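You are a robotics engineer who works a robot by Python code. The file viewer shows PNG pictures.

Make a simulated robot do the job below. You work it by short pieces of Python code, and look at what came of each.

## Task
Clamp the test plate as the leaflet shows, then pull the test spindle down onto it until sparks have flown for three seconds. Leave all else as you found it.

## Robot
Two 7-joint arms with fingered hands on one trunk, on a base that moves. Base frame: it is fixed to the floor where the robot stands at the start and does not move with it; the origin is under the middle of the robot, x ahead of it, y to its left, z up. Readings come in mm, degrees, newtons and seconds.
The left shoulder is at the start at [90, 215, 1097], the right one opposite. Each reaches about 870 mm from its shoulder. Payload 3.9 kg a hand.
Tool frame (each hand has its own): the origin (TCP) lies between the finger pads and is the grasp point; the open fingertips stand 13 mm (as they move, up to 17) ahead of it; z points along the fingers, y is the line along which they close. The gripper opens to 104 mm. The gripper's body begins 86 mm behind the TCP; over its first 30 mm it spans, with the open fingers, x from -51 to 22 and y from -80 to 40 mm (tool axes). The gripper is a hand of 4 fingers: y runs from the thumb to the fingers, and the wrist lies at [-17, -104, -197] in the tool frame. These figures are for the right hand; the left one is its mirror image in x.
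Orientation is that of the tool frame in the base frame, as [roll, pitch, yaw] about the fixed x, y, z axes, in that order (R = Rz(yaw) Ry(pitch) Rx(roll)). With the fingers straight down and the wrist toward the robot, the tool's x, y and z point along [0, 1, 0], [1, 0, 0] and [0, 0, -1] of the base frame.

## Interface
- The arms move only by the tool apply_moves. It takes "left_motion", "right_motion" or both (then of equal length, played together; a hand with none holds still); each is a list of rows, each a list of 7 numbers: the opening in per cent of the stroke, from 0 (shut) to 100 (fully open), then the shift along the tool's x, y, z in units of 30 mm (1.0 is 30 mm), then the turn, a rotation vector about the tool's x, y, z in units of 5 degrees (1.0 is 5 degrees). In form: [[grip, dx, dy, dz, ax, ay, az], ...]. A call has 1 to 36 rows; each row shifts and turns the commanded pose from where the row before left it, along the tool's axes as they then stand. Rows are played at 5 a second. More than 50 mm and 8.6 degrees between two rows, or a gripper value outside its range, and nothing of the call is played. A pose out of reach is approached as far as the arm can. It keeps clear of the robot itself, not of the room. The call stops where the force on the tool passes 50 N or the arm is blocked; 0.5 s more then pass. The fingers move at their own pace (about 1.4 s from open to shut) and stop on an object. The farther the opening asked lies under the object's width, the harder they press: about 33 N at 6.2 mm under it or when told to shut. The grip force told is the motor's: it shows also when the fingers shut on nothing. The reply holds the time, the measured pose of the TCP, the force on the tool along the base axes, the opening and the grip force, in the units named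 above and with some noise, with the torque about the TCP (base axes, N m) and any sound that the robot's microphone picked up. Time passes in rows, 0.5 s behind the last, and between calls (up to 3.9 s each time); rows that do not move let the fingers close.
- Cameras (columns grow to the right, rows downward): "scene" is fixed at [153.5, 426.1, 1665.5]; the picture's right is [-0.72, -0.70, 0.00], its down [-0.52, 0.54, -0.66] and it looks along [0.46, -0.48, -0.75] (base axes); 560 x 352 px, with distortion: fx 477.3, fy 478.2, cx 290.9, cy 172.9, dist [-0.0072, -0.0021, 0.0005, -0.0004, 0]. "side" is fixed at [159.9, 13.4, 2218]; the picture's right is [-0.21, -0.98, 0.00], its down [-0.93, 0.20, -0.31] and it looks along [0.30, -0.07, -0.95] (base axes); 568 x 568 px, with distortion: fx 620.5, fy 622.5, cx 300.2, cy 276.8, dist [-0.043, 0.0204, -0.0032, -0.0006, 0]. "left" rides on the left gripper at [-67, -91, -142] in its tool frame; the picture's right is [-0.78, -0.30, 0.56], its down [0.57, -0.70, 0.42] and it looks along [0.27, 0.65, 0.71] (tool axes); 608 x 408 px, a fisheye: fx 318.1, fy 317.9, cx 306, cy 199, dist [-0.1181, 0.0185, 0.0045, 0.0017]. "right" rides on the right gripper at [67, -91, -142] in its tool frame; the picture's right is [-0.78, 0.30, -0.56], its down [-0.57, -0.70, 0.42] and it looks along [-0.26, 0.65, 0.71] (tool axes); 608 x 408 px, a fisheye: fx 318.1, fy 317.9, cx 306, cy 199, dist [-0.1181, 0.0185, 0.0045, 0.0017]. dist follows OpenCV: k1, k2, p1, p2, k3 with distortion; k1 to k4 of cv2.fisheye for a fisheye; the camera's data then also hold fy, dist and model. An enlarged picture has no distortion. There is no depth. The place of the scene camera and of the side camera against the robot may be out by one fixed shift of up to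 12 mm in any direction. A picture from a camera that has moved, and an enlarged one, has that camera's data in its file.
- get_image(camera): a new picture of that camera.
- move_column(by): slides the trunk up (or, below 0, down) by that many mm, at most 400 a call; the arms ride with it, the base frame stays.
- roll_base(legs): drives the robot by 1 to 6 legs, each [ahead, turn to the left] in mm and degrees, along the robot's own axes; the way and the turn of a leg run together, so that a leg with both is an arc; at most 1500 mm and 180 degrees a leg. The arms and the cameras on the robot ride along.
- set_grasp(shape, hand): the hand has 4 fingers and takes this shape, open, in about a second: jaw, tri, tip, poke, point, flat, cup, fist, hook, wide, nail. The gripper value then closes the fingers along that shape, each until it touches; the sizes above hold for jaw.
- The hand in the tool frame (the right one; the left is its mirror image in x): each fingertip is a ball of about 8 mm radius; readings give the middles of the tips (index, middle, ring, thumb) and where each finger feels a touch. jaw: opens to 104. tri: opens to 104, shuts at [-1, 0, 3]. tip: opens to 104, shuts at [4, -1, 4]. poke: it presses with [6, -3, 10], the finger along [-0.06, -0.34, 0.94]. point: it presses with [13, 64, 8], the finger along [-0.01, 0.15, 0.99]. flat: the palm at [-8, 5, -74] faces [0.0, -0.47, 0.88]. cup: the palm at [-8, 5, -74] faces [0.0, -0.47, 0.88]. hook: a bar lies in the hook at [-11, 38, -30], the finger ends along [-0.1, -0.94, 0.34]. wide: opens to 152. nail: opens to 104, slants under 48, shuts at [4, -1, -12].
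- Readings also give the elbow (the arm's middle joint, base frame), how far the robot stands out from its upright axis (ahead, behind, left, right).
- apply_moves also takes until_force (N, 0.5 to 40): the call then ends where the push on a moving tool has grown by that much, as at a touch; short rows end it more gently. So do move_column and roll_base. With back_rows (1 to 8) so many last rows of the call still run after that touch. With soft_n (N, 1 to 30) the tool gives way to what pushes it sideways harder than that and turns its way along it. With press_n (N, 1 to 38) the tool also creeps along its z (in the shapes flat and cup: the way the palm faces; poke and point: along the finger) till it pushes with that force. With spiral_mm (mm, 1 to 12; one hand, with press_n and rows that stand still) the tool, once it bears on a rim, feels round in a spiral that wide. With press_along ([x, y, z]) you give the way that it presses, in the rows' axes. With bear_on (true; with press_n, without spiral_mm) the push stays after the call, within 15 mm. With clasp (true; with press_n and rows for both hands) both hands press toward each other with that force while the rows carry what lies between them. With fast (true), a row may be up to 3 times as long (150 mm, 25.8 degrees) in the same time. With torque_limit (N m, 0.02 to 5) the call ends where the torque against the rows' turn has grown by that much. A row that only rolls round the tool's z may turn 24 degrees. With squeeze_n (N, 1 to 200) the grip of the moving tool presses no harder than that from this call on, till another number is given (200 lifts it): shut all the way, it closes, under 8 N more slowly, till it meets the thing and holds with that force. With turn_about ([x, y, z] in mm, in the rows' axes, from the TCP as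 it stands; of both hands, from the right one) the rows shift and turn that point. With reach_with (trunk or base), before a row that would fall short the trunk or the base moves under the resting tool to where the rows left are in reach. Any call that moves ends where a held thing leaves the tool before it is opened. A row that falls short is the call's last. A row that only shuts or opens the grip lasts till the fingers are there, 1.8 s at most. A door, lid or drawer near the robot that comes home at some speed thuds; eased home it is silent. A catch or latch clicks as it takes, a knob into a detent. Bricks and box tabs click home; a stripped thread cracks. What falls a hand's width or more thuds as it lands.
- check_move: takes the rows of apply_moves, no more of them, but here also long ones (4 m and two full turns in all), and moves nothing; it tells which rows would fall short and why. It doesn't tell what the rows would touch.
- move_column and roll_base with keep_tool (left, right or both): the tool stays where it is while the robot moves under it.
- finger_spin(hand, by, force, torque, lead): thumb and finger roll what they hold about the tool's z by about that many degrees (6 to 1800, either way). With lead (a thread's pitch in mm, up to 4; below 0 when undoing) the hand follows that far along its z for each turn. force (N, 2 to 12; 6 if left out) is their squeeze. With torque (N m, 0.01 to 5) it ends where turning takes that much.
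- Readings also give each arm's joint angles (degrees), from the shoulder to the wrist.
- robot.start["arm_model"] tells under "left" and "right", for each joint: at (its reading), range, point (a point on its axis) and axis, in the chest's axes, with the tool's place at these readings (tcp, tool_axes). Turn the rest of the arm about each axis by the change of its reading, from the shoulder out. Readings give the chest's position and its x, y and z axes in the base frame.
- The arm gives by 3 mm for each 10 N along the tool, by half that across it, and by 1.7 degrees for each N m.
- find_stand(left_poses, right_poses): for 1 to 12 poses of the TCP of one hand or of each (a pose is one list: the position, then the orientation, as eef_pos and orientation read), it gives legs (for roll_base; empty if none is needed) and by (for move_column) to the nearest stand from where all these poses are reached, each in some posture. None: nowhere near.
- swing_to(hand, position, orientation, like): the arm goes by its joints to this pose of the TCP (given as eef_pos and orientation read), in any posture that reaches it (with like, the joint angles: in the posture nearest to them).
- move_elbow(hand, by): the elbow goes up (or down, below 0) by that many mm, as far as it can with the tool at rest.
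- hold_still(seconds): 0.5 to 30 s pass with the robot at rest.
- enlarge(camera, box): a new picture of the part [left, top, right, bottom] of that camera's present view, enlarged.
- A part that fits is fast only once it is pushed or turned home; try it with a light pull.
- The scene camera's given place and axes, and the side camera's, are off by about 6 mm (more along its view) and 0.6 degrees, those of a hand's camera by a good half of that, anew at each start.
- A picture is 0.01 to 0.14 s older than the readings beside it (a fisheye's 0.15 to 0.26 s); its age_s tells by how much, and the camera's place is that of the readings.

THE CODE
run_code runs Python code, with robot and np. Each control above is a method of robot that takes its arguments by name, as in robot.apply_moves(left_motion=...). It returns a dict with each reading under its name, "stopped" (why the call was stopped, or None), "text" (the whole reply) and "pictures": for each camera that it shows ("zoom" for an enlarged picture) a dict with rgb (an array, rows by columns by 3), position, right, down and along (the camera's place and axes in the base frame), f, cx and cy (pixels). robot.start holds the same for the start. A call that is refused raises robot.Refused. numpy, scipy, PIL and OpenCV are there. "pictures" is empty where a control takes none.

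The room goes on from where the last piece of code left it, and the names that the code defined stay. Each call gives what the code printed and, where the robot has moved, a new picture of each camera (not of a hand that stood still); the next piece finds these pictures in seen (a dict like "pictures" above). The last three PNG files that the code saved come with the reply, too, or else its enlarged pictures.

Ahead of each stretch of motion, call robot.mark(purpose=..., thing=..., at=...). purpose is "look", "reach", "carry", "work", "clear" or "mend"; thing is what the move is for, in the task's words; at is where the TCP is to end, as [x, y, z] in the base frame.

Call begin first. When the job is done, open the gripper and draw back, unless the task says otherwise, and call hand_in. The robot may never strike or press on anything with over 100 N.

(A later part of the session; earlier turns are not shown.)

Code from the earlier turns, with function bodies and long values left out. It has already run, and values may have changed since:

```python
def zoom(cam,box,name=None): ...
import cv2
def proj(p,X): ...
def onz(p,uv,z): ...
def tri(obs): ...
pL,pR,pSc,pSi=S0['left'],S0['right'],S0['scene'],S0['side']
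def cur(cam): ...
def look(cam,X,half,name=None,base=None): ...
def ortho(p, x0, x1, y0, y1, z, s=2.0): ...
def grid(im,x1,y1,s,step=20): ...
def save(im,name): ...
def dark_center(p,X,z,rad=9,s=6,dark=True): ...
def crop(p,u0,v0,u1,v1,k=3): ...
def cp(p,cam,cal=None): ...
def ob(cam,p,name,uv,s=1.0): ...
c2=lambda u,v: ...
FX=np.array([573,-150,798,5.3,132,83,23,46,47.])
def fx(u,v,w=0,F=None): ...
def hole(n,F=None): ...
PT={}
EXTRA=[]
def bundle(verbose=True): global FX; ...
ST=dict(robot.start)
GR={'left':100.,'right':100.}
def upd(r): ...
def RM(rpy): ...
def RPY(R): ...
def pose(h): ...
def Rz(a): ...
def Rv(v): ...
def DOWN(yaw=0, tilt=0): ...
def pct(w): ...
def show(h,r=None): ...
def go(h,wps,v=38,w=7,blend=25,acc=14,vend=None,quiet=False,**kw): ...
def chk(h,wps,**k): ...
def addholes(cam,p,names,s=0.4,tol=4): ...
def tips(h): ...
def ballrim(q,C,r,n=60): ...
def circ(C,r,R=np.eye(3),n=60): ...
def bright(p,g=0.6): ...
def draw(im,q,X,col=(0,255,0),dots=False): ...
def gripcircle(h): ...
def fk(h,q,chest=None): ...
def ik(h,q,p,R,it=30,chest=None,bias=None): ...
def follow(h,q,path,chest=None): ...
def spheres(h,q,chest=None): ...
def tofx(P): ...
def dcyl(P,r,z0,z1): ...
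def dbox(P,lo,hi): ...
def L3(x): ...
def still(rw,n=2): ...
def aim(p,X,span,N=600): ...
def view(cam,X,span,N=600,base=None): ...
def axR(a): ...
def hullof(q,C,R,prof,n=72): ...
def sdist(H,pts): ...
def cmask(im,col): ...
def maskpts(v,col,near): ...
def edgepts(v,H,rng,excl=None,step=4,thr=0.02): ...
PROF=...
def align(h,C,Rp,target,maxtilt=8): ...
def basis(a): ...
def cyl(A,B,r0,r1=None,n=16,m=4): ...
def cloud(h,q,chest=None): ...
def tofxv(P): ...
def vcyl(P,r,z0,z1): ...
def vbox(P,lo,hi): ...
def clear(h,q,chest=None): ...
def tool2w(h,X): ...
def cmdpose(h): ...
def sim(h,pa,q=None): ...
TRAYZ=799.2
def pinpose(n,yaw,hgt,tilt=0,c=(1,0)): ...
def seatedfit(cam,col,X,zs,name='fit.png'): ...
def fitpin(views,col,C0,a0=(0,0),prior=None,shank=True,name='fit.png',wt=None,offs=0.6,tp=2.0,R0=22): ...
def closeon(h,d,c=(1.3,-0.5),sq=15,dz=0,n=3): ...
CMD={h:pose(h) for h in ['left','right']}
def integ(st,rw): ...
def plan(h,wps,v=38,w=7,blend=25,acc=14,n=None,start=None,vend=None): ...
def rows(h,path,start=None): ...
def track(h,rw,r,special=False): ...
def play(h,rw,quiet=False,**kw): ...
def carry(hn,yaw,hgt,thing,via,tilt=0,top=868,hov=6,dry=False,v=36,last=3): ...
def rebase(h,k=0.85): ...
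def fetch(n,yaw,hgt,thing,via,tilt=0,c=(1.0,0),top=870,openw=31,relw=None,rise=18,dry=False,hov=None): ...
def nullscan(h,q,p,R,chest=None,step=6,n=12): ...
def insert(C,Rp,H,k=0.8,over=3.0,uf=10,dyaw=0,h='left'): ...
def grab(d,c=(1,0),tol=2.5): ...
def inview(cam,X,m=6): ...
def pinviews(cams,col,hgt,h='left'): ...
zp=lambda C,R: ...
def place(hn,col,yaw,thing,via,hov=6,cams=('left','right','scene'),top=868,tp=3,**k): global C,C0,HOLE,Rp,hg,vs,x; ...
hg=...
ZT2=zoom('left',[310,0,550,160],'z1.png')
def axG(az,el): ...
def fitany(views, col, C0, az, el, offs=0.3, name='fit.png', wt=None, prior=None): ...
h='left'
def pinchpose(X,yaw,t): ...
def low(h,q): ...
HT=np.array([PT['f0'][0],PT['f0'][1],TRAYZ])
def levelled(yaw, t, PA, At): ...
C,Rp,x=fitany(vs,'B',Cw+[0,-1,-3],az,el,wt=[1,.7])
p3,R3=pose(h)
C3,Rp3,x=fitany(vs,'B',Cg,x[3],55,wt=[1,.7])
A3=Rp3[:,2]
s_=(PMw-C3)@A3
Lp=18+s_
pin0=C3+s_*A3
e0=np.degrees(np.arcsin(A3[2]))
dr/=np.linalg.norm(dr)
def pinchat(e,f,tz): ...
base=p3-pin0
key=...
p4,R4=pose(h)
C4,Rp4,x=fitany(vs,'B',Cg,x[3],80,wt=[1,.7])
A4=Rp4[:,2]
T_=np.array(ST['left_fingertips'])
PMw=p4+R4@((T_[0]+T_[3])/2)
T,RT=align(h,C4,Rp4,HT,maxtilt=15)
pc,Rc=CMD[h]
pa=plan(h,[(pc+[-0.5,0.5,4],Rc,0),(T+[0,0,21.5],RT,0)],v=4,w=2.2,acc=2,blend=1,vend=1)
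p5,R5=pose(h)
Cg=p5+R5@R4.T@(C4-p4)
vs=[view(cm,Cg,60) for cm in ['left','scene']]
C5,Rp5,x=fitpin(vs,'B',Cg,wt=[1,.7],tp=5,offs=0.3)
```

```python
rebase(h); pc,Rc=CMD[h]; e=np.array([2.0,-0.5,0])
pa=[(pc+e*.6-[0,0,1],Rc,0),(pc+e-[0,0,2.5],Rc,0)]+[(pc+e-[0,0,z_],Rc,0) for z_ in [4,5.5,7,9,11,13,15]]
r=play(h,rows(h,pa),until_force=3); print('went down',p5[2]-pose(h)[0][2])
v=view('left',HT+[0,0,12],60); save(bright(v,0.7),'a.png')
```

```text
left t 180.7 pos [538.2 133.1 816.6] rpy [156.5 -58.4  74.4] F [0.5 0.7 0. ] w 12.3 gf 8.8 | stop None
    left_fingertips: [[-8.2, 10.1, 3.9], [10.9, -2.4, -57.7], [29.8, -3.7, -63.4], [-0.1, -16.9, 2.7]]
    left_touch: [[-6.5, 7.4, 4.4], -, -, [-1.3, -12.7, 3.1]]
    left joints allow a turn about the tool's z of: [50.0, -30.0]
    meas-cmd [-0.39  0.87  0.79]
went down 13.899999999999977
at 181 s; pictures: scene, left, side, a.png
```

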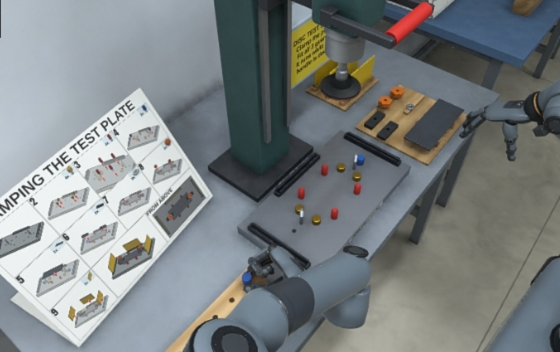

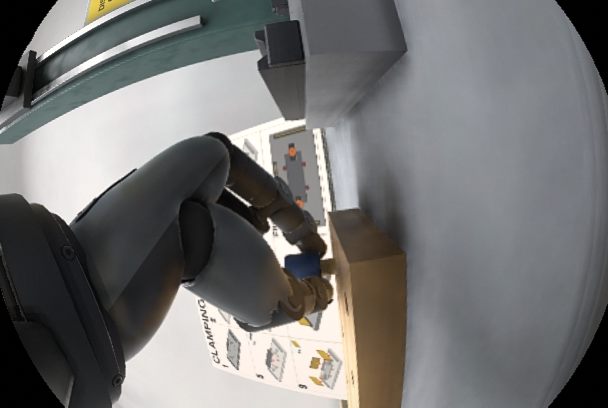

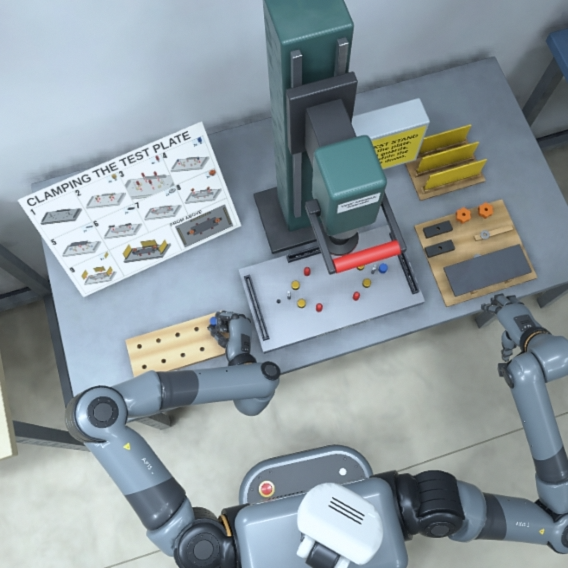

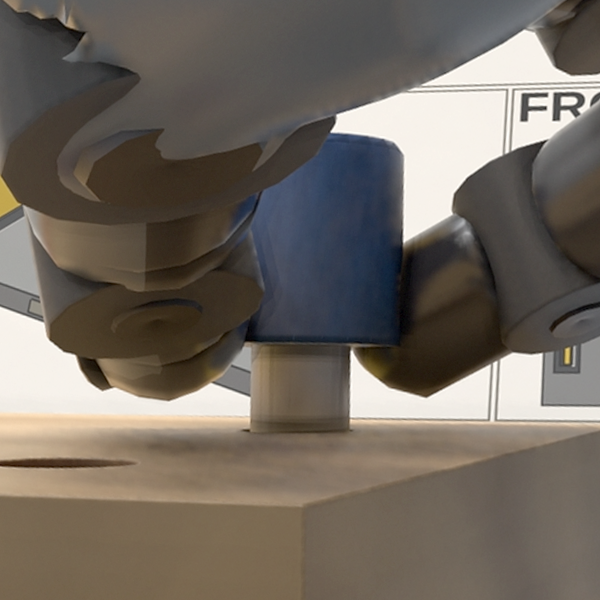

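```python
g=pct(34); pc,Rc=CMD[h]; T,R=pinpose('f0',8,15.5,0,(0.7,-0.3)); GR[h]=g
pa=plan(h,[(pc+[-4,-2,30],Rc,g),([T[0],T[1],858],R,g)],v=20,w=7.5,acc=8,blend=12); o=follow(h,ST['left_joint angles'],pa); print(len(pa),min(low(h,q) for q,e in o))
rw=[[g,0,0,0,0,0,0]]+rows(h,pa); txt=robot.check_move(left_motion=rw)['text']; print(txt[:60])
robot.mark(purpose='mend',thing='blue post',at=L3(T))
if 'every row' in txt:
    r=play(h,rw)
    r=upd(robot.set_grasp(shape='tri',hand=h)); GR[h]=100; show(h,r)
    v=view('left',HT+[0,0,10],60); im=bright(v,0.8)
    cv2.polylines(im,[np.round(hullof(v,HT,np.eye(3),PROF['B'])*16).astype(np.int32)],True,(0,255,0),1,cv2.LINE_AA,4); save(im,'a.png')
```

```text
13 (18, 'cam')
every row is in reach
left fingertips at the last pose, as n
left t 184.9 pos [539.6 136.7 858.6] rpy [-180.    -0.1   98.4] F [ 0.1  0.6 -0.2] w 34.6 gf 0.0 | stop None
    left_fingertips: [[-9.1, 24.6, 3.6], [11.3, -2.6, -46.5], [29.6, -6.9, -54.4], [0.0, -26.1, 3.0]]
    left joints allow a turn about the tool's z of: [40.0, -310.0]
    meas-cmd [0.71 1.07 0.42]
left t 185.8 pos [539.4 136.2 858.4] rpy [-179.8   -0.3   98.2] F [ 0.8  0.  -0.7] w 99.5 gf 0.0 | stop None
    left_fingertips: [[-12.4, 57.5, 3.5], [10.8, 55.1, 4.5], [29.6, -6.9, -54.4], [0.4, -59.7, 1.1]]
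at 186 s; pictures: scene, left, side, a.png
```

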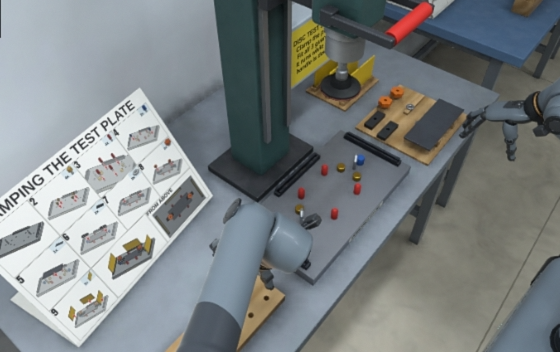

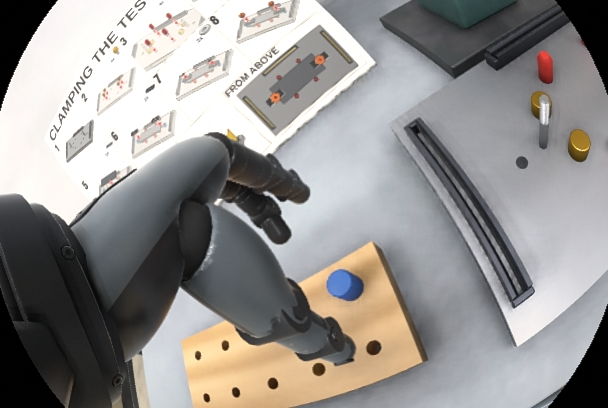

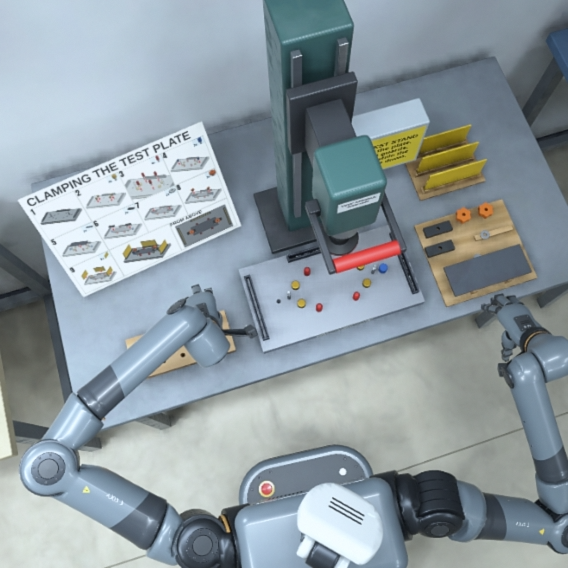

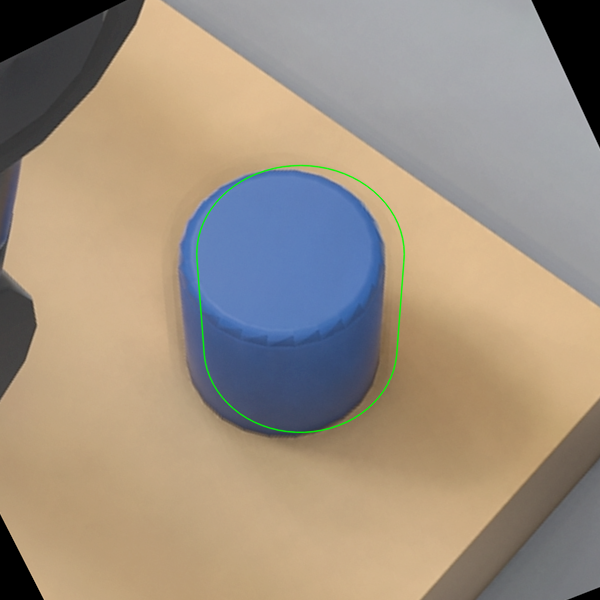

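```python
HOLE=None
Cb,_,x=fitpin([v],'B',HT+[-1,1,0],shank=False,prior=lambda C,R:np.r_[(C[2]-TRAYZ)/0.05,R[:2,2]/0.004]); print(Cb-HT)
PT['bb']=np.array([Cb[0],Cb[1],0]); T,R=pinpose('bb',8,15.3,0,(0.3,-0.3)); rebase(h,0.6)
r=go(h,[(T+[0,0,22],R,pct(36)),(T,R,pct(34))],v=10,acc=5,vend=2.5)
p,R=pose(h); d=R.T@(np.array([Cb[0],Cb[1],TRAYZ+12])-p); print(d)
```

```text
[-1.82  0.94 -0.  ]
left t 187.5 pos [537.  137.2 816. ] rpy [179.8   0.1  98.3] F [-0.5  0.1  0.3] w 34.5 gf 0.2 | stop None
    left_fingertips: [[-9.1, 24.6, 4.1], [11.7, 25.1, 4.3], [29.6, -6.9, -54.4], [0.2, -26.2, 3.5]]
    left joints allow a turn about the tool's z of: [40.0, -310.0]
    meas-cmd [0.2  0.49 1.05]
[-0.34 -0.7   4.8 ]
at 187 s; pictures: scene, left, side, fit.png
```

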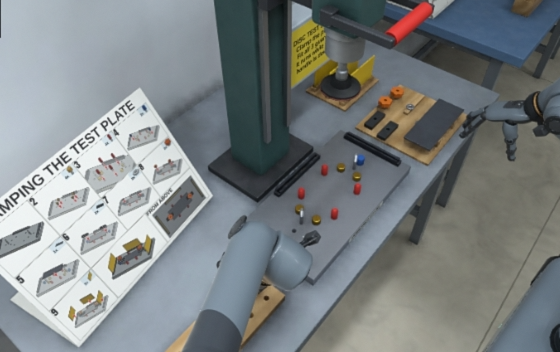

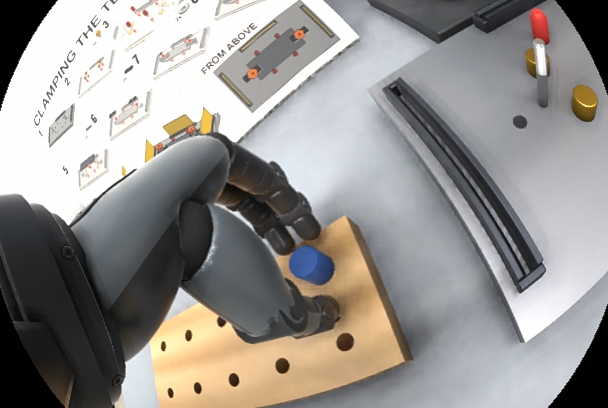

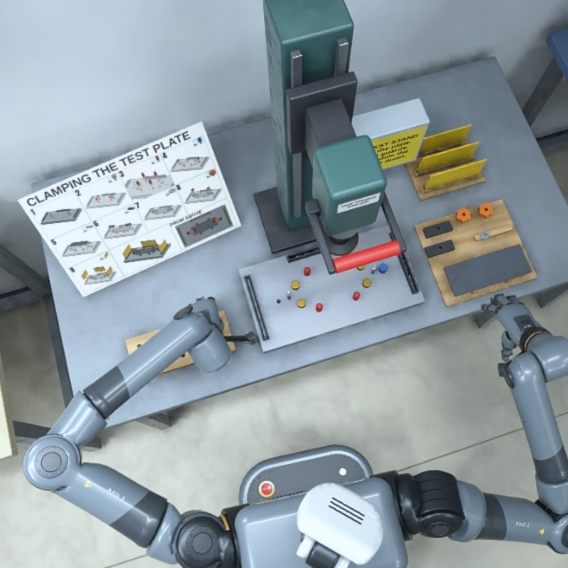

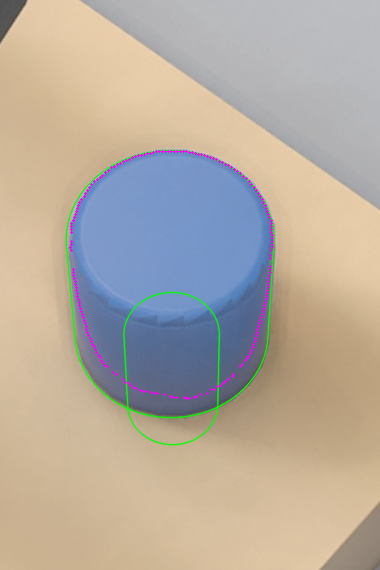

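```python
r=play(h,[[0,0,0,1.2/30,0,0,0]]+[[0,0,0,0,0,0,0]]*5,squeeze_n=15); print(gripcircle(h))
if r['text'].count('left_touch'):
    place('BL','B',13,'blue post',[(-175,0,864,0.9)],top=866,last=10,v=20,cams=('left','scene'))
```

```text
left t 189.2 pos [536.3 136.2 812.2] rpy [179.8   0.1  98.3] F [ 0.1  0.1 -0.1] w 13.1 gf 11.0 | stop None
    left_mean force: [-0.02, -0.03, 0.17]
    left_fingertips: [[-7.7, 16.2, 3.9], [10.7, 11.3, 3.0], [29.1, -7.1, -56.5], [0.3, -13.1, 2.4]]
    left_touch: [[-6.1, 11.3, 3.4], [6.3, 7.8, 3.6], -, [-0.8, -8.4, 2.9]]
    right_mean force: [0.19, -0.09, 0.07]
    left joints allow a turn about the tool's z of: [40.0, -310.0]
    meas-cmd [-0.35 -0.36 -1.09]
(array([-1.6 ,  2.12,  3.1 ]), np.float64(15.342088499394846))
13 ('clear', (88, 'fore', 'disc'), 'ikerr', np.float64(0.0), 'q', array([ 102.,   44.,  -85.,   95., -110.,   80.,  -91.]))
every row is in reach
left fingertips at the last pose, as now bent (base frame): [[571.0, -24.0, 814.0], [562.0, -6.0, 815.0], [540.0, 8.0, 875.0], [540.0, -23.0, 816.0]]
13 ('clear', (88, 'fore', 'disc'), 'ikerr', np.float64(0.0), 'q', array([ 102.,   44.,  -85.,   95., -110.,   80.,  -91.]))
left t 192.3 pos [555.1 -19.3 841.6] rpy [-179.9    0.   102.5] F [ 0.   0.4 -1.1] w 11.6 gf 14.7 | stop None
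    left_mean force: [0.33, -0.23, -0.62]
    left_fingertips: [[-7.6, 14.6, 4.1], [10.9, 9.5, 2.5], [30.1, -3.6, -64.5], [0.3, -13.1, 2.4]]
    left_touch: [[-5.7, 10.7, 5.1], [6.3, 7.7, 4.1], -, [-1.4, -7.7, 3.7]]
    right_mean force: [-0.16, -0.07, 0.0]
    left joints allow a turn about the tool's z of: [60.0, -290.0]
    meas-cmd [ 0.12 -0.08 -0.02]
hover err [ 0.17 -0.12 -0.02] (array([-1.28,  1.43,  3.  ]), np.float64(14.61182549975828)) (89, 'fore', 'disc')
[-0.33 -1.19  0.05] [556.44 -21.43 828.65   2.33  -1.59  -0.     0.    -0.01  -0.21] tip-hole [-2.2  -0.5   6.05]
at 192 s; pictures: scene, left, side, fit.png
```

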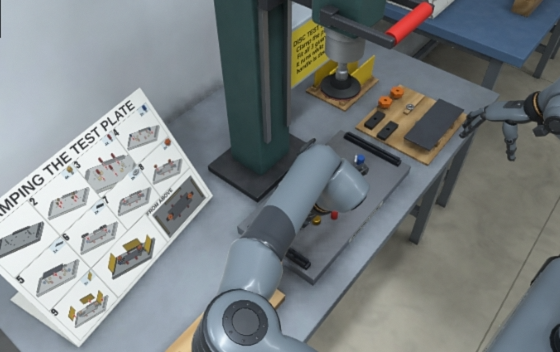

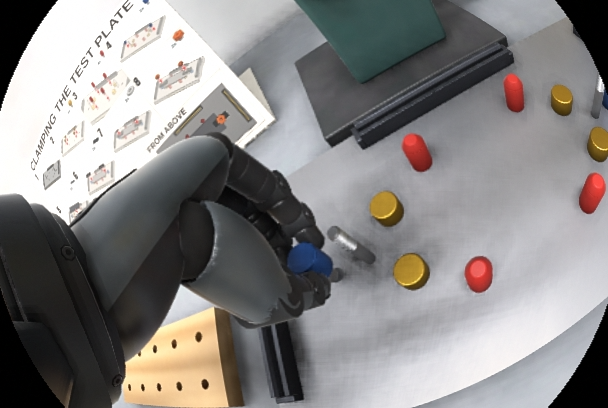

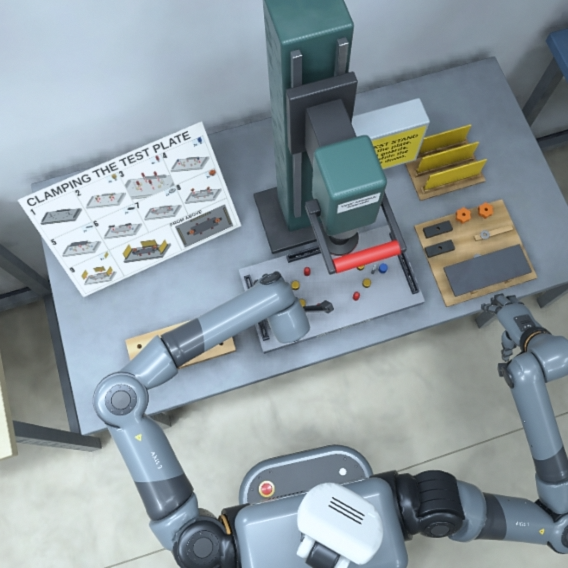

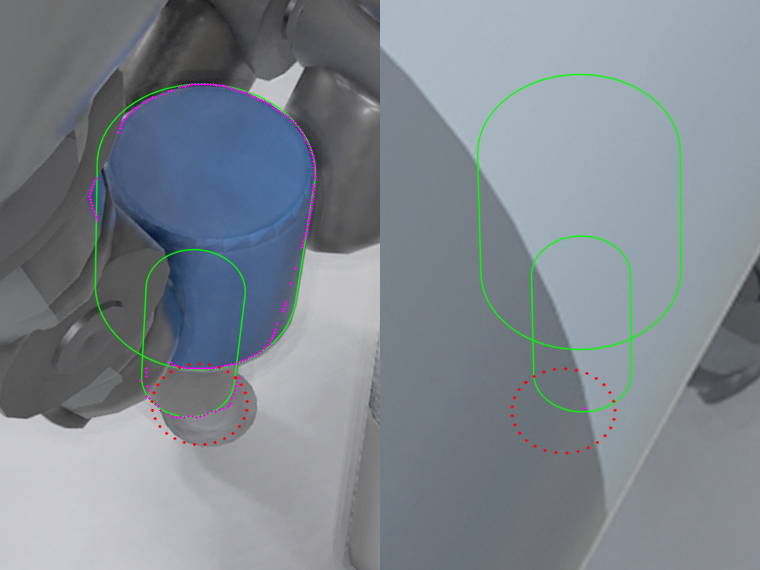

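```python
rebase('left')
T,RT=insert(C+[-0.6,0.55,0],Rp,HOLE,k=0.7,uf=8)
seat=pose('left')[0][2]-FX[2]-hg; print('seat',seat)
v=view('left',HOLE+[0,0,7],70); save(bright(v,0.6),'b.png')
```

```text
8 ('clear', (92, 'fore', 'disc'), 'ikerr', np.float64(0.0), 'q', array([ 100.,   43.,  -87.,   97., -114.,   77.,  -88.]))
left t 194.3 pos [555.7 -19.8 817.1] rpy [178.6   1.5 102.8] F [0.3 0.3 6. ] w 11.8 gf 15.2 | stop None
    left_fingertips: [[-7.6, 16.2, 4.0], [10.9, 9.5, 2.5], [30.1, -3.6, -64.5], [0.7, -12.9, 2.3]]
    left_touch: [[-5.7, 11.2, 4.2], [5.4, 8.1, 5.4], -, [-1.5, -8.8, 5.0]]
    left joints allow a turn about the tool's z of: [60.0, -310.0]
    meas-cmd [-1.32 -1.04  2.59]
seat err [-1.32 -1.04 -0.41] (99, 'fore', 'disc')
seat -0.52184945313752
at 194 s; pictures: scene, left, side, b.png
```

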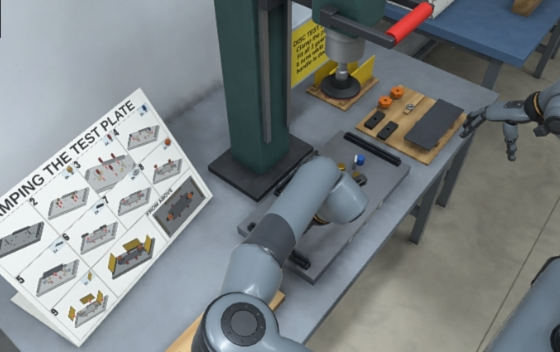

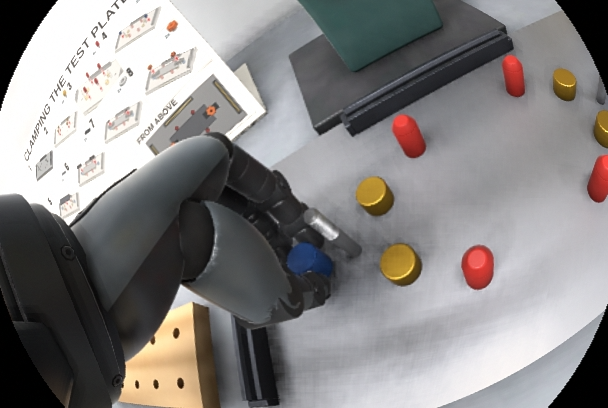

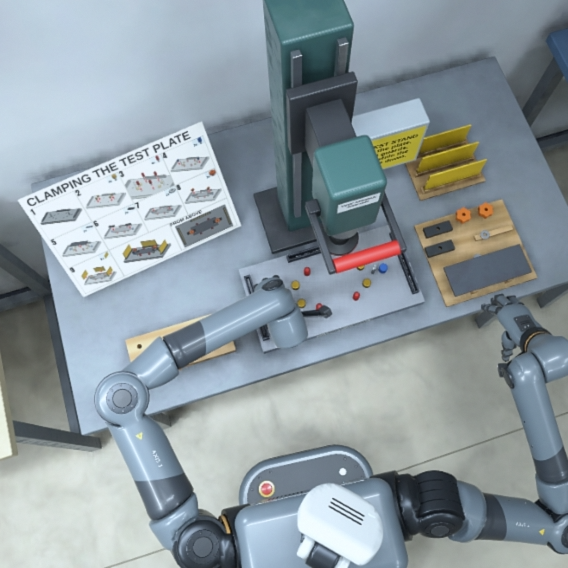

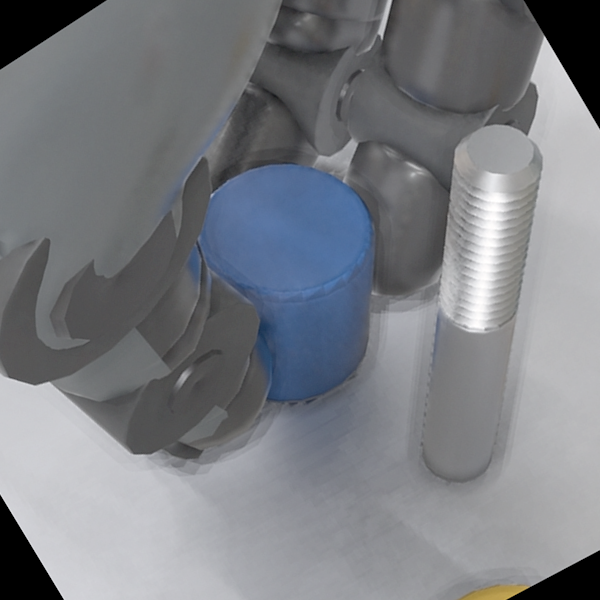

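```python
for n,uv in {'sA':(42.5,444.5),'sB':(99.5,451.5),'kA':(48.5,364.5),'kB':(72.5,310.5),'wA':(141.5,321.5),'pFL':(176,444),'pNL':(368,419),'pNR':(387,142),'pFR':(232,209),'TFL':(1,511),'TNL':(395,497)}.items(): ob('left',ZT2,n,uv,1.0)
r=bundle()
for n in ['pFL','pFR','pNL','pNR','sA','sB','kA','kB','wA','TFL','TFR','TNL','g1L','g1R','g2L','g2R','g3L','g3R']: print(n,PT[n],tofx(PT[n]))
Pc=np.mean([PT[n] for n in ['pFL','pFR','pNL','pNR']],0); print(Pc,np.linalg.norm(PT['pFL']-PT['pFR']),np.linalg.norm(PT['pNL']-PT['pNR']),np.linalg.norm(PT['pFL']-PT['pNL']),np.linalg.norm(PT['pFR']-PT['pNR']))
v=view('side',[570,-520,800],130); save(bright(v,0.8),'a.png')
v=view('scene',[570,-520,800],150); save(bright(v,0.8),'b.png')
v=view('right',[530,-460,800],170); save(bright(v,0.8),'c.png')
```

```text
scene [ 4.45  2.01 -1.77  0.48  0.52 -0.12] +- [2.42 2.54 2.36 0.13 0.13 0.1 ]
side [ 3.23  4.23 -8.54 -0.08 -0.07  0.22] +- [3.91 3.93 1.97 0.15 0.15 0.07]
left [-0.3  -2.93 -1.48  0.23  0.25 -0.13] +- [0.56 0.55 0.5  0.07 0.08 0.07]
right [ 2.59  3.1  -6.96  0.06 -0.37  0.44] +- [0.94 0.94 0.89 0.12 0.09 0.09]
FX [ 569.66 -151.29  804.62    5.23  131.4    82.25   23.07   46.15   46.97] +- [0.48 0.47 0.61 0.07 0.18 0.12 0.06 0.07 0.08]
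cost 68.14743040097231 437
pFL [ 551.6  -425.17  814.28] [271.09 -42.97 814.28]
pFR [ 570.18 -624.35  814.65] [471.14 -42.64 814.65]
pNL [ 476.81 -431.85  814.78] [ 270.92 -118.05  814.78]
pNR [ 494.8  -630.39  814.73] [ 470.28 -118.26  814.73]
sA [ 656.91 -445.31  799.46] [300.76  60.06 799.46]
sB [ 606.86 -435.81  799.57] [286.73  11.09 799.57]
kA [ 674.77 -513.83  813.43] [370.62  71.59 813.43]
kB [ 675.9  -572.64  813.35] [429.29  67.36 813.35]
wA [ 616.47 -555.13  799.51] [406.43   9.77 799.51]
TFL [ 682.16 -393.55  786.44] [251.52  89.93 786.44]
TFR [ 704.19 -633.02  785.45] [492.    90.02 785.45]
TNL [ 462.72 -413.4   785.84] [ 251.26 -130.41  785.84]
g1L [ 768.33 -441.61  871.69] [307.24 171.35 871.69]
g1R [ 780.23 -589.75  872.6 ] [455.85 169.69 872.6 ]
g2L [ 818.27 -437.14  871.76] [307.34 221.49 871.76]
g2R [ 831.11 -585.7   871.93] [456.46 220.73 871.93]
g3L [ 869.97 -432.84  870.81] [307.78 273.37 870.81]
g3R [ 880.65 -580.9   872.4 ] [456.2  270.49 872.4 ]
[ 523.35 -527.94  814.61] 200.05262826923328 199.3574895584252 75.08548623583452 75.61702029839213
at 194 s; pictures: a.png, b.png, c.png
```

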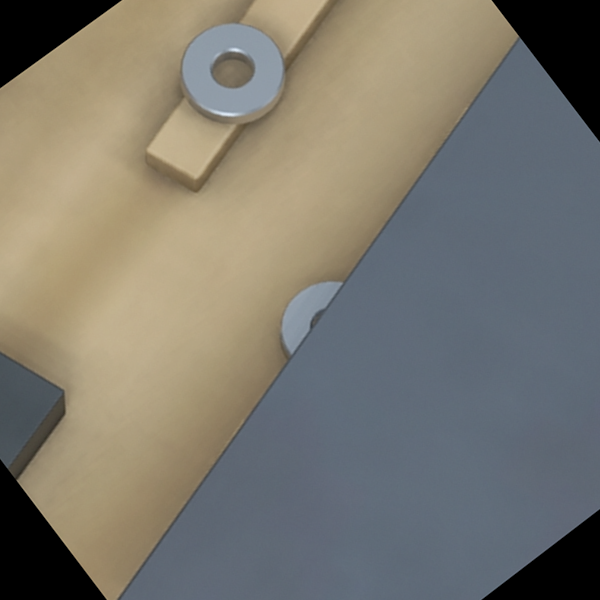

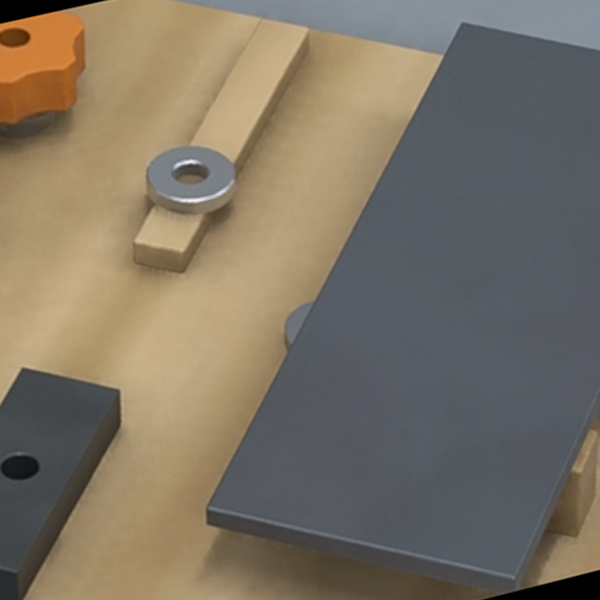

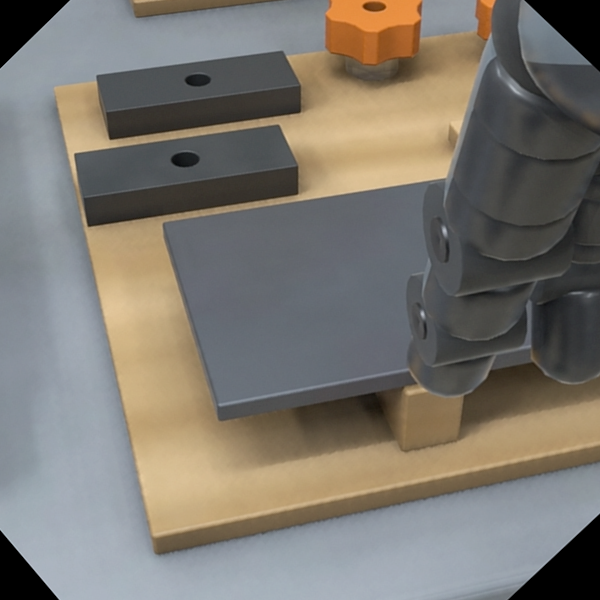

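```python
YAW=FX[3]; h='right'; CMD[h]=pose(h); q=np.array(ST['right_joint angles'])
def trace(h,q,wps,start,label=''):
    pa=plan(h,wps,v=45,w=8,acc=40,start=start); o=follow(h,q,pa)
    print(label,'min',min(clear(h,q_) for q_,e in o),'end',clear(h,o[-1][0]),'err',round(max(e for _,e in o),1),o[-1][0].round(),'elbow',fk(h,o[-1][0])[0][3].round())
    return o[-1][0],pa[-1][:2]
st=CMD[h]; D=DOWN(YAW)
q,st=trace(h,q,[(fx(371,-80,60),D,0),(fx(371,-80,10),D,0)],st,'plate pick')
q,st=trace(h,q,[(fx(371,-80,46),D,0),(fx(0,-80,46),D,0),(fx(0,0,46),D,0),(fx(0,0,20),D,0)],st,'plate place')
q,st=trace(h,q,[(fx(0,0,46),D,0),(fx(60,-80,60),D,0),(fx(287,11,50),D,0),(fx(287,11,-7),D,0)],st,'strap pick')
q1,st1=trace(h,q,[(fx(287,11,70),D,0),(fx(100,-70,70),D,0),(fx(-105,-70,70),D,0),(fx(-105,0,68),D,0)],st,'left strap')
for yaw in [5,25,45,-15]:
    trace(h,q1,[(fx(-105,0,80),DOWN(yaw),0)],st1,'left knob %d'%yaw)
    trace(h,q,[(fx(287,11,80),D,0),(fx(105,0,80),DOWN(yaw),0)],st,'right knob %d'%yaw)
for yaw in [5,-15,-30]:
  trace(h,q,[(fx(300,11,60),D,0),(fx(429,67,60),DOWN(yaw),0),(fx(429,67,5),DOWN(yaw),0)],st,'knob B pick %d'%yaw)
```

```text
plate pick min (294, 'fore', 'handle') end (311, 'fore', 'disc') err 0.0 [-10.  83.  15. 103.  82. -60.   3.] elbow [  74. -511.  969.]
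plate place min (51, 'wrist', 'disc') end (59, 'wrist', 'disc') err 0.0 [ 47.  64. -45. 125.  48. -80.  61.] elbow [ 254. -446.  943.]
strap pick min (48, 'wrist', 'disc') end (226, 'fore', 'disc') err 0.0 [ 25.  85. -25. 102.  75. -54.  20.] elbow [ 154. -501.  985.]
left strap min (58, 'wrist', 'disc') end (58, 'wrist', 'disc') err 0.0 [ 64.  51. -53. 122.  49. -91.  71.] elbow [ 324. -380.  962.]
left knob 5 min (53, 'wrist', 'disc') end (53, 'wrist', 'disc') err 0.0 [ 65.  50. -52. 122.  51. -92.  70.] elbow [ 326. -378.  968.]
right knob 5 min (77, 'cam', 'disc') end (77, 'cam', 'disc') err 0.0 [ 42.  79. -30. 122.  65. -75.  47.] elbow [ 203. -484.  989.]
left knob 25 min (35, 'wrist', 'disc') end (35, 'wrist', 'disc') err 0.0 [ 62.  55. -48. 121.  59. -80.  49.] elbow [ 311. -398.  968.]
right knob 25 min (100, 'cam', 'disc') end (100, 'cam', 'disc') err 0.0 [ 40.  79. -26. 118.  79. -68.  22.] elbow [ 197. -487.  990.]
left knob 45 min (0, 'wrist', 'disc') end (0, 'wrist', 'disc') err 0.0 [ 61.  56. -45. 118.  72. -73.  25.] elbow [ 305. -406.  969.]
right knob 45 min (102, 'fore', 'disc') end (102, 'fore', 'disc') err 0.0 [ 42.  76. -24. 111.  93. -71.  -5.] elbow [ 209. -481.  982.]
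left knob -15 min (63, 'wrist', 'disc') end (75, 'wrist', 'disc') err 0.0 [  68.   45.  -55.  118.   47. -106.   89.] elbow [ 343. -349.  968.]
right knob -15 min (59, 'wrist', 'disc') end (59, 'wrist', 'disc') err 0.0 [ 47.  75. -35. 123.  55. -88.  69.] elbow [ 225. -473.  983.]
knob B pick 5 min (212, 'fore', 'disc') end (321, 'fore', 'disc') err 0.0 [ 51.  67. -30.  53.  81. -63. -16.] elbow [ 253. -454.  972.]
knob B pick -15 min (211, 'fore', 'disc') end (290, 'fore', 'disc') err 0.0 [ 46.  71. -33.  65.  68. -60.  16.] elbow [ 233. -466.  968.]
knob B pick -30 min (210, 'fore', 'disc') end (274, 'fore', 'disc') err 0.0 [ 46.  71. -36.  68.  57. -63.  37.] elbow [ 234. -465.  966.]
at 194 s; pictures: none, as the robot has not moved
```

```python
def play2(rl,rr,**kw):
    n=max(len(rl),len(rr)); rl=still(rl,n-len(rl)); rr=still(rr,n-len(rr))
    r=upd(robot.apply_moves(left_motion=rl,right_motion=rr,**kw))
    for hh,rw in(('left',rl),('right',rr)): GR[hh]=rw[-1][0]; track(hh,rw,r); show(hh,r if hh=='right' else None)
    return r
robot.mark(purpose='clear',thing='blue post',at=[475,190,875])
g=pct(28); pl,Rl=CMD['left']; GR['left']=g
pa=plan('left',[(pose('left')[0]+[0,0,28],Rl,g),(fx(-200,-20,62),DOWN(5),g),([478,190,875],DOWN(-12),g)],v=36,acc=9,blend=[8,25])
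r=play('left',[[g,0,0,0,0,0,0]]+rows('left',pa))
h='right'; Pc=np.mean([PT[n] for n in ['pFL','pFR','pNL','pNR']],0)
Tp=Pc+[0,0,-3+3.3]; robot.mark(purpose='reach',thing='test plate',at=L3(Tp))
r=upd(robot.set_grasp(shape='tri',hand=h)); GR[h]=100; CMD[h]=pose(h)
pa=plan(h,[(Tp+[-10,0,58],DOWN(YAW),pct(92)),(Tp+[0,0,36],None,None)],v=32,acc=9,blend=25,vend=4)
r=play(h,still(rows(h,pa),3))
ZR1=zoom('right',[130,40,370,300],'z1.png')
```

```text
left t 198.4 pos [476.1 188.6 874.9] rpy [179.5  -0.1  78.4] F [0.5 0.7 0.3] w 28.4 gf 0.1 | stop None
    left_fingertips: [[-8.6, 22.0, 4.3], [11.3, 21.4, 2.4], [30.3, -6.9, -54.1], [-0.3, -22.9, 3.0]]
    left joints allow a turn about the tool's z of: [20.0, -330.0]
    meas-cmd [-1.33 -0.98 -0.07]
right t 201.8 pos [ 524.6 -528.1  851.6] rpy [179.9   0.   95.2] F [ 0.  -0.3 -0.4] w 90.9 gf 0.0 | stop None
    left_mean force: [-0.3, -0.04, -0.17]
    right_mean force: [0.24, -0.15, -0.12]
    right_fingertips: [[11.9, 54.0, 4.2], [-11.1, 54.6, 4.4], [-29.9, -7.1, -53.7], [0.3, -54.4, 3.2]]
    right joints allow a turn about the tool's z of: [190.0, -90.0]
    meas-cmd [ 0.88 -0.11  0.48]
at 202 s; pictures: scene, right, left, side, z1.png
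```

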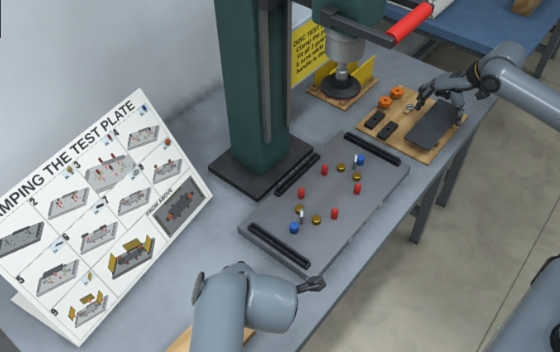

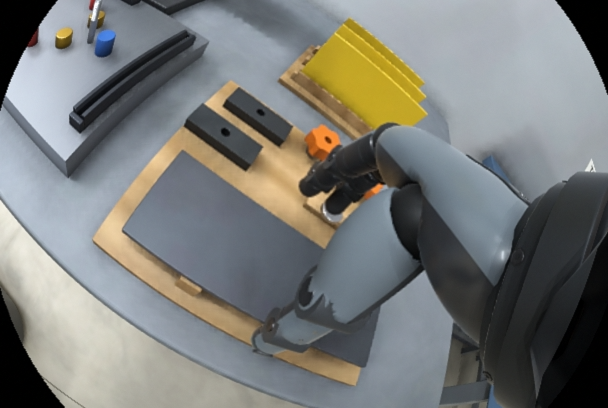

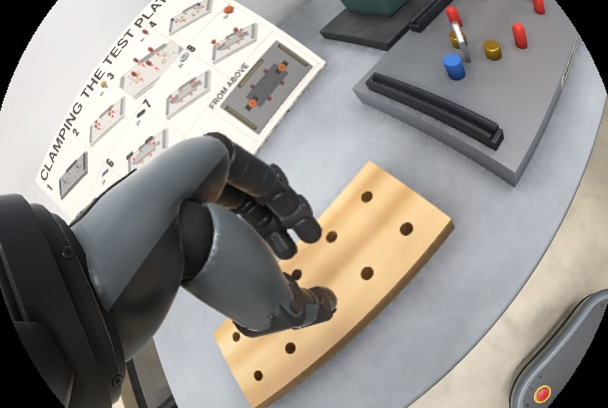

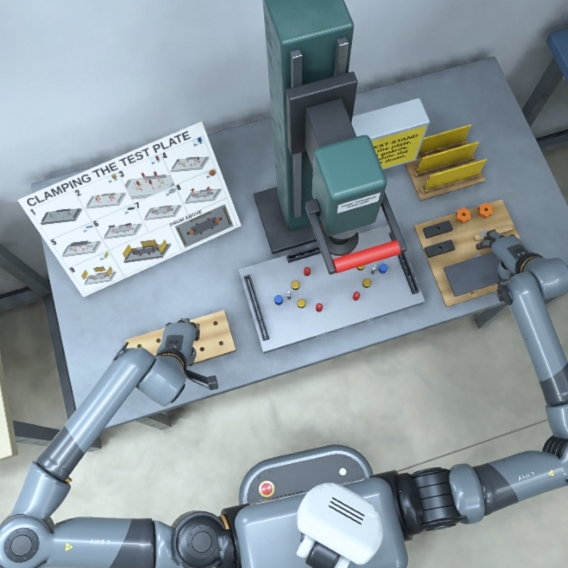

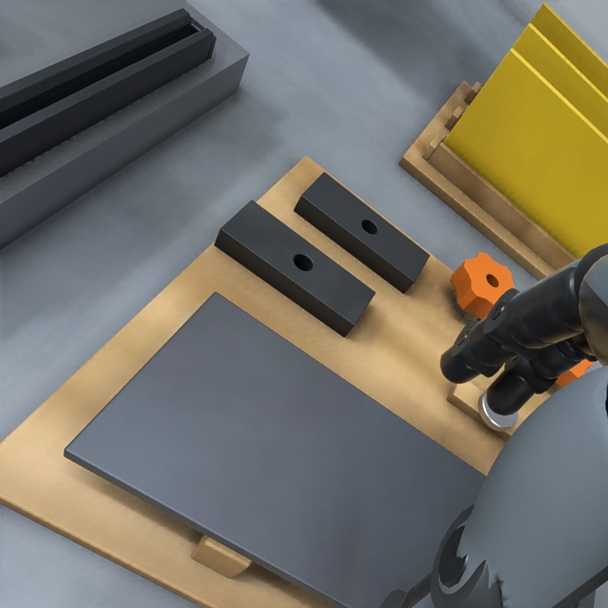

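```python
ZR2=zoom('right',[300,300,400,400],'z2.png')
q=cp(ZR1,'right'); im=bright(ZR1,0.8)
for n in ['pFL','pNL','sA','sB','kA','TFL','g1L','g2L','g3L']: print(n,proj(q,PT[n])[0]); draw(im,q,[PT[n]],(255,0,0),True)
save(im,'a.png'); print(proj(cp(ZR2,'right'),PT['pNR']))
ZF=zoom('right',[225,130,385,375]); q=cp(ZF,'right'); im=bright(ZF,0.6)
for C_ in tips('right')[[0,1,3]]: draw(im,q,ballrim(q,C_,8),(0,255,0),True)
save(im,'b.png')
```

```text
pFL [214.74 297.82]
pNL [ 64.67 454.51]
sA [369.98 229.88]
sB [303.81 265.57]
kA [493.16 283.87]
TFL [307.46 159.73]
g1L [513.03  53.67]
g2L [531.22  28.21]
g3L [546.11   8.15]
[[344.96 361.72]]
at 202 s; pictures: z2.png, a.png, b.png
```

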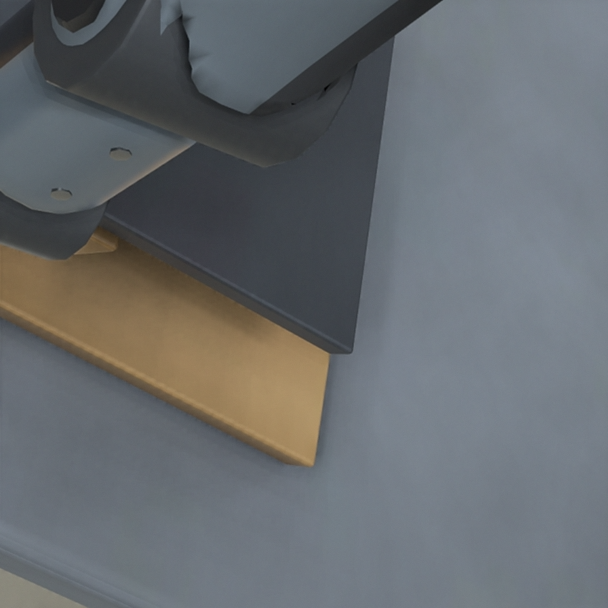

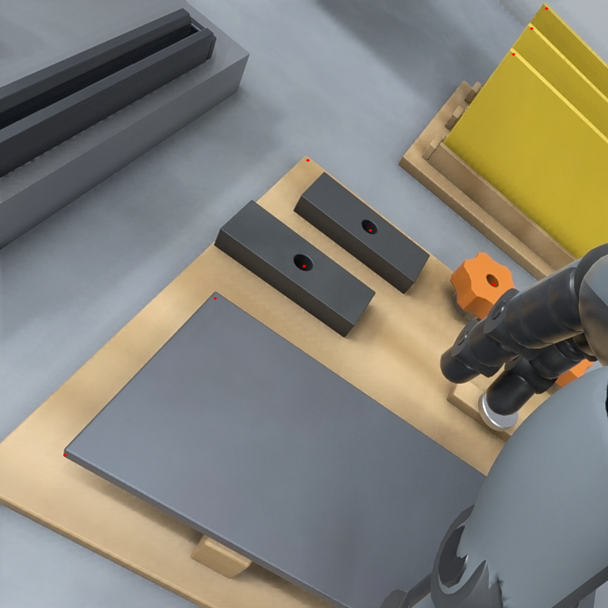

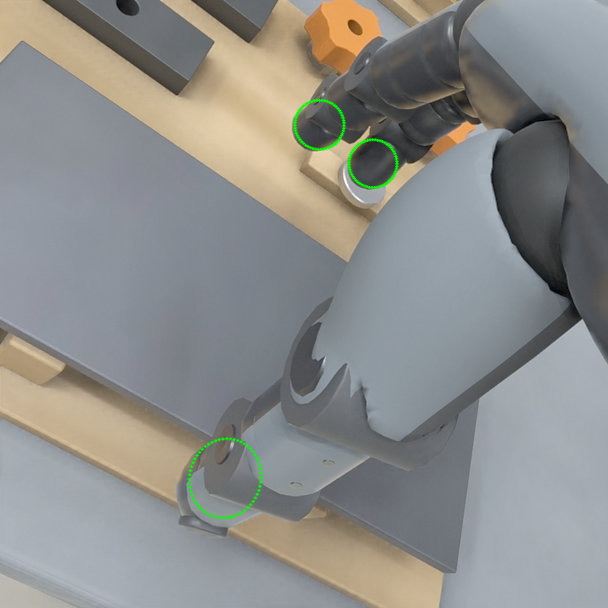

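```python
for n,uv in {'pFL':(216,292),'pNL':(64.5,450.5),'sA':(368.7,226.5),'sB':(302.7,262),'kA':(492.5,280.5),'TFL':(307,155),'g1L':(513,49),'g2L':(531,24),'g3L':(546,4)}.items(): ob('right',ZR1,n,uv,0.7)
ob('right',ZR2,'pNR',(354.5,346),1.5)
EXTRA.append(lambda P,F,cal:np.array([P[n][2]-np.mean([P[k][2] for k in ['pFL','pFR','pNL','pNR']]) for n in ['pFL','pFR','pNL','pNR']])/0.1)
r=bundle()
for n in ['pFL','pFR','pNL','pNR','sA','sB','kA','kB','wA','TFL','TFR','TNL']: print(n,PT[n],tofx(PT[n]))
Pc=np.mean([PT[n] for n in ['pFL','pFR','pNL','pNR']],0); print(Pc)
```

```text
scene [ 4.31  1.84 -1.72  0.47  0.52 -0.17] +- [2.38 2.51 2.34 0.13 0.13 0.1 ]
side [ 2.6   4.09 -8.57 -0.08 -0.06  0.18] +- [3.77 3.71 1.91 0.14 0.14 0.07]
left [-0.29 -2.91 -1.46  0.21  0.2  -0.15] +- [0.56 0.54 0.5  0.07 0.08 0.07]
right [ 1.9   4.26 -6.47  0.11 -0.3   0.54] +- [0.86 0.8  0.74 0.11 0.09 0.08]
FX [ 569.83 -151.15  804.6     5.27  131.41   82.26   23.08   46.15   46.98] +- [0.47 0.47 0.6  0.07 0.17 0.11 0.06 0.07 0.08]
cost 82.26219254621243 467
pFL [ 552.04 -425.    814.58] [271.06 -42.89 814.58]
pFR [ 570.75 -624.33  814.59] [471.26 -42.59 814.59]
pNL [ 476.95 -431.74  814.58] [ 270.87 -118.28  814.58]
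pNR [ 495.81 -630.87  814.61] [ 470.88 -117.81  814.61]
sA [ 657.1  -445.01  799.34] [300.63  59.89 799.34]
sB [ 607.01 -435.52  799.47] [286.59  10.87 799.47]
kA [ 675.16 -513.65  813.18] [370.65  71.56 813.18]
kB [ 676.44 -572.53  813.31] [429.4   67.42 813.31]
wA [ 617.   -555.1   799.42] [406.57   9.83 799.42]
TFL [ 682.37 -393.17  786.9 ] [251.34  89.81 786.9 ]
TFR [ 704.83 -633.02  785.24] [492.24  90.12 785.24]
TNL [ 463.02 -413.34  785.66] [ 251.26 -130.46  785.66]
[ 523.89 -527.99  814.59]
at 202 s; pictures: none, as the robot has not moved
```

```python
h='right'; YAW=FX[3]; D=DOWN(YAW); Tp=np.array([Pc[0],Pc[1],815.0]); rebase(h,0.7)
r=go(h,[(Tp,D,None)],v=12,acc=5,vend=2)
print('err',pose(h)[0]-Tp)
v=view('scene',Pc,150); save(bright(v,0.7),'a.png')
```

```text
right t 203.3 pos [ 522.6 -526.7  814.2] rpy [179.9   0.   95.3] F [-1.1  0.3  0.2] w 90.9 gf 0.0 | stop None
    right_fingertips: [[11.9, 54.0, 4.2], [-11.1, 54.6, 4.4], [-29.9, -7.1, -53.7], [0.3, -54.4, 3.2]]
    right joints allow a turn about the tool's z of: [170.0, -100.0]
    meas-cmd [-0.9   0.9  -0.56]
err [-1.29  1.29 -0.8 ]
at 203 s; pictures: scene, right, side, a.png
```

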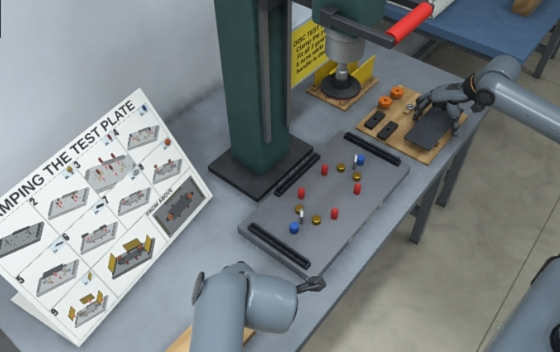

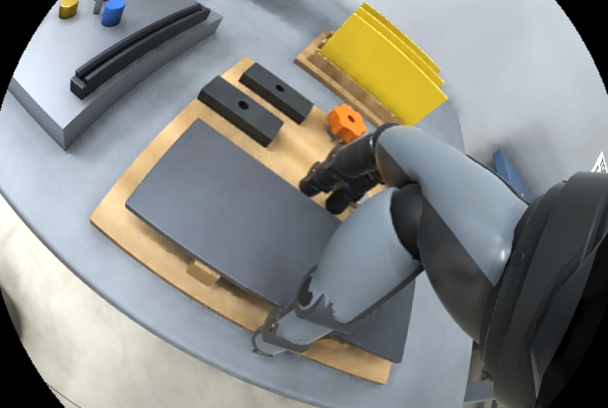

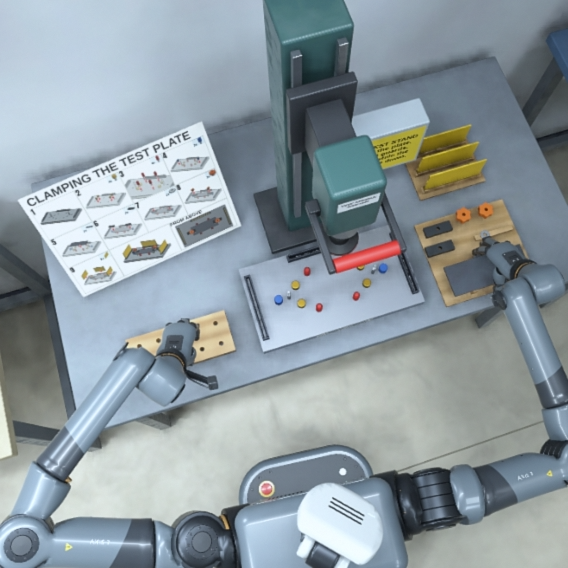

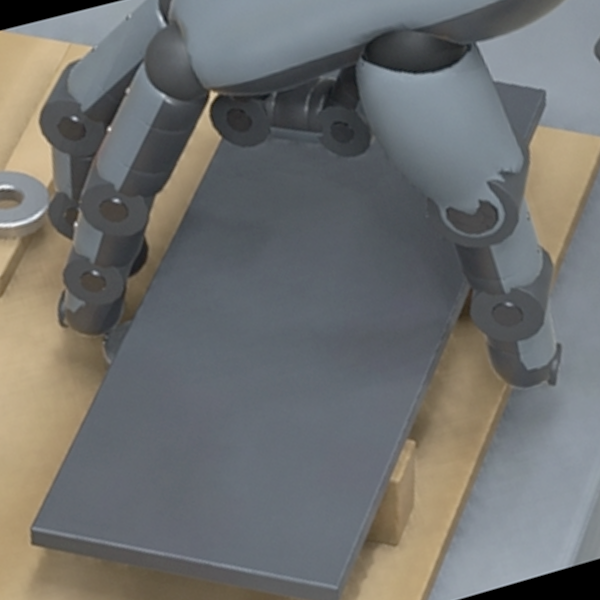

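```python
pc,Rc=CMD[h]; rw=rows(h,[(pc+[0.6,-0.6,0.5],Rc,0)]); r=play(h,still(rw,5),squeeze_n=30)
v=view('scene',Pc,150); save(bright(v,0.7),'a.png')
```

```text
right t 205.4 pos [ 524.1 -528.8  815. ] rpy [-179.9    0.    95.2] F [0.1 1.1 0.3] w 64.4 gf 29.7 | stop None
    left_mean force: [-0.18, 0.17, 0.3]
    right_mean force: [-0.3, 0.7, -0.34]
    right_fingertips: [[10.9, 44.4, 3.6], [-10.4, 46.0, 3.9], [-30.3, -6.3, -63.8], [-0.5, -41.2, 2.7]]
    right_touch: [[11.4, 39.3, 3.8], [-11.3, 40.1, 4.1], -, [-0.1, -36.2, 2.3]]
    right joints allow a turn about the tool's z of: [170.0, -100.0]
    meas-cmd [-0.   -0.42 -0.18]
at 205 s; pictures: scene, right, side, a.png
```

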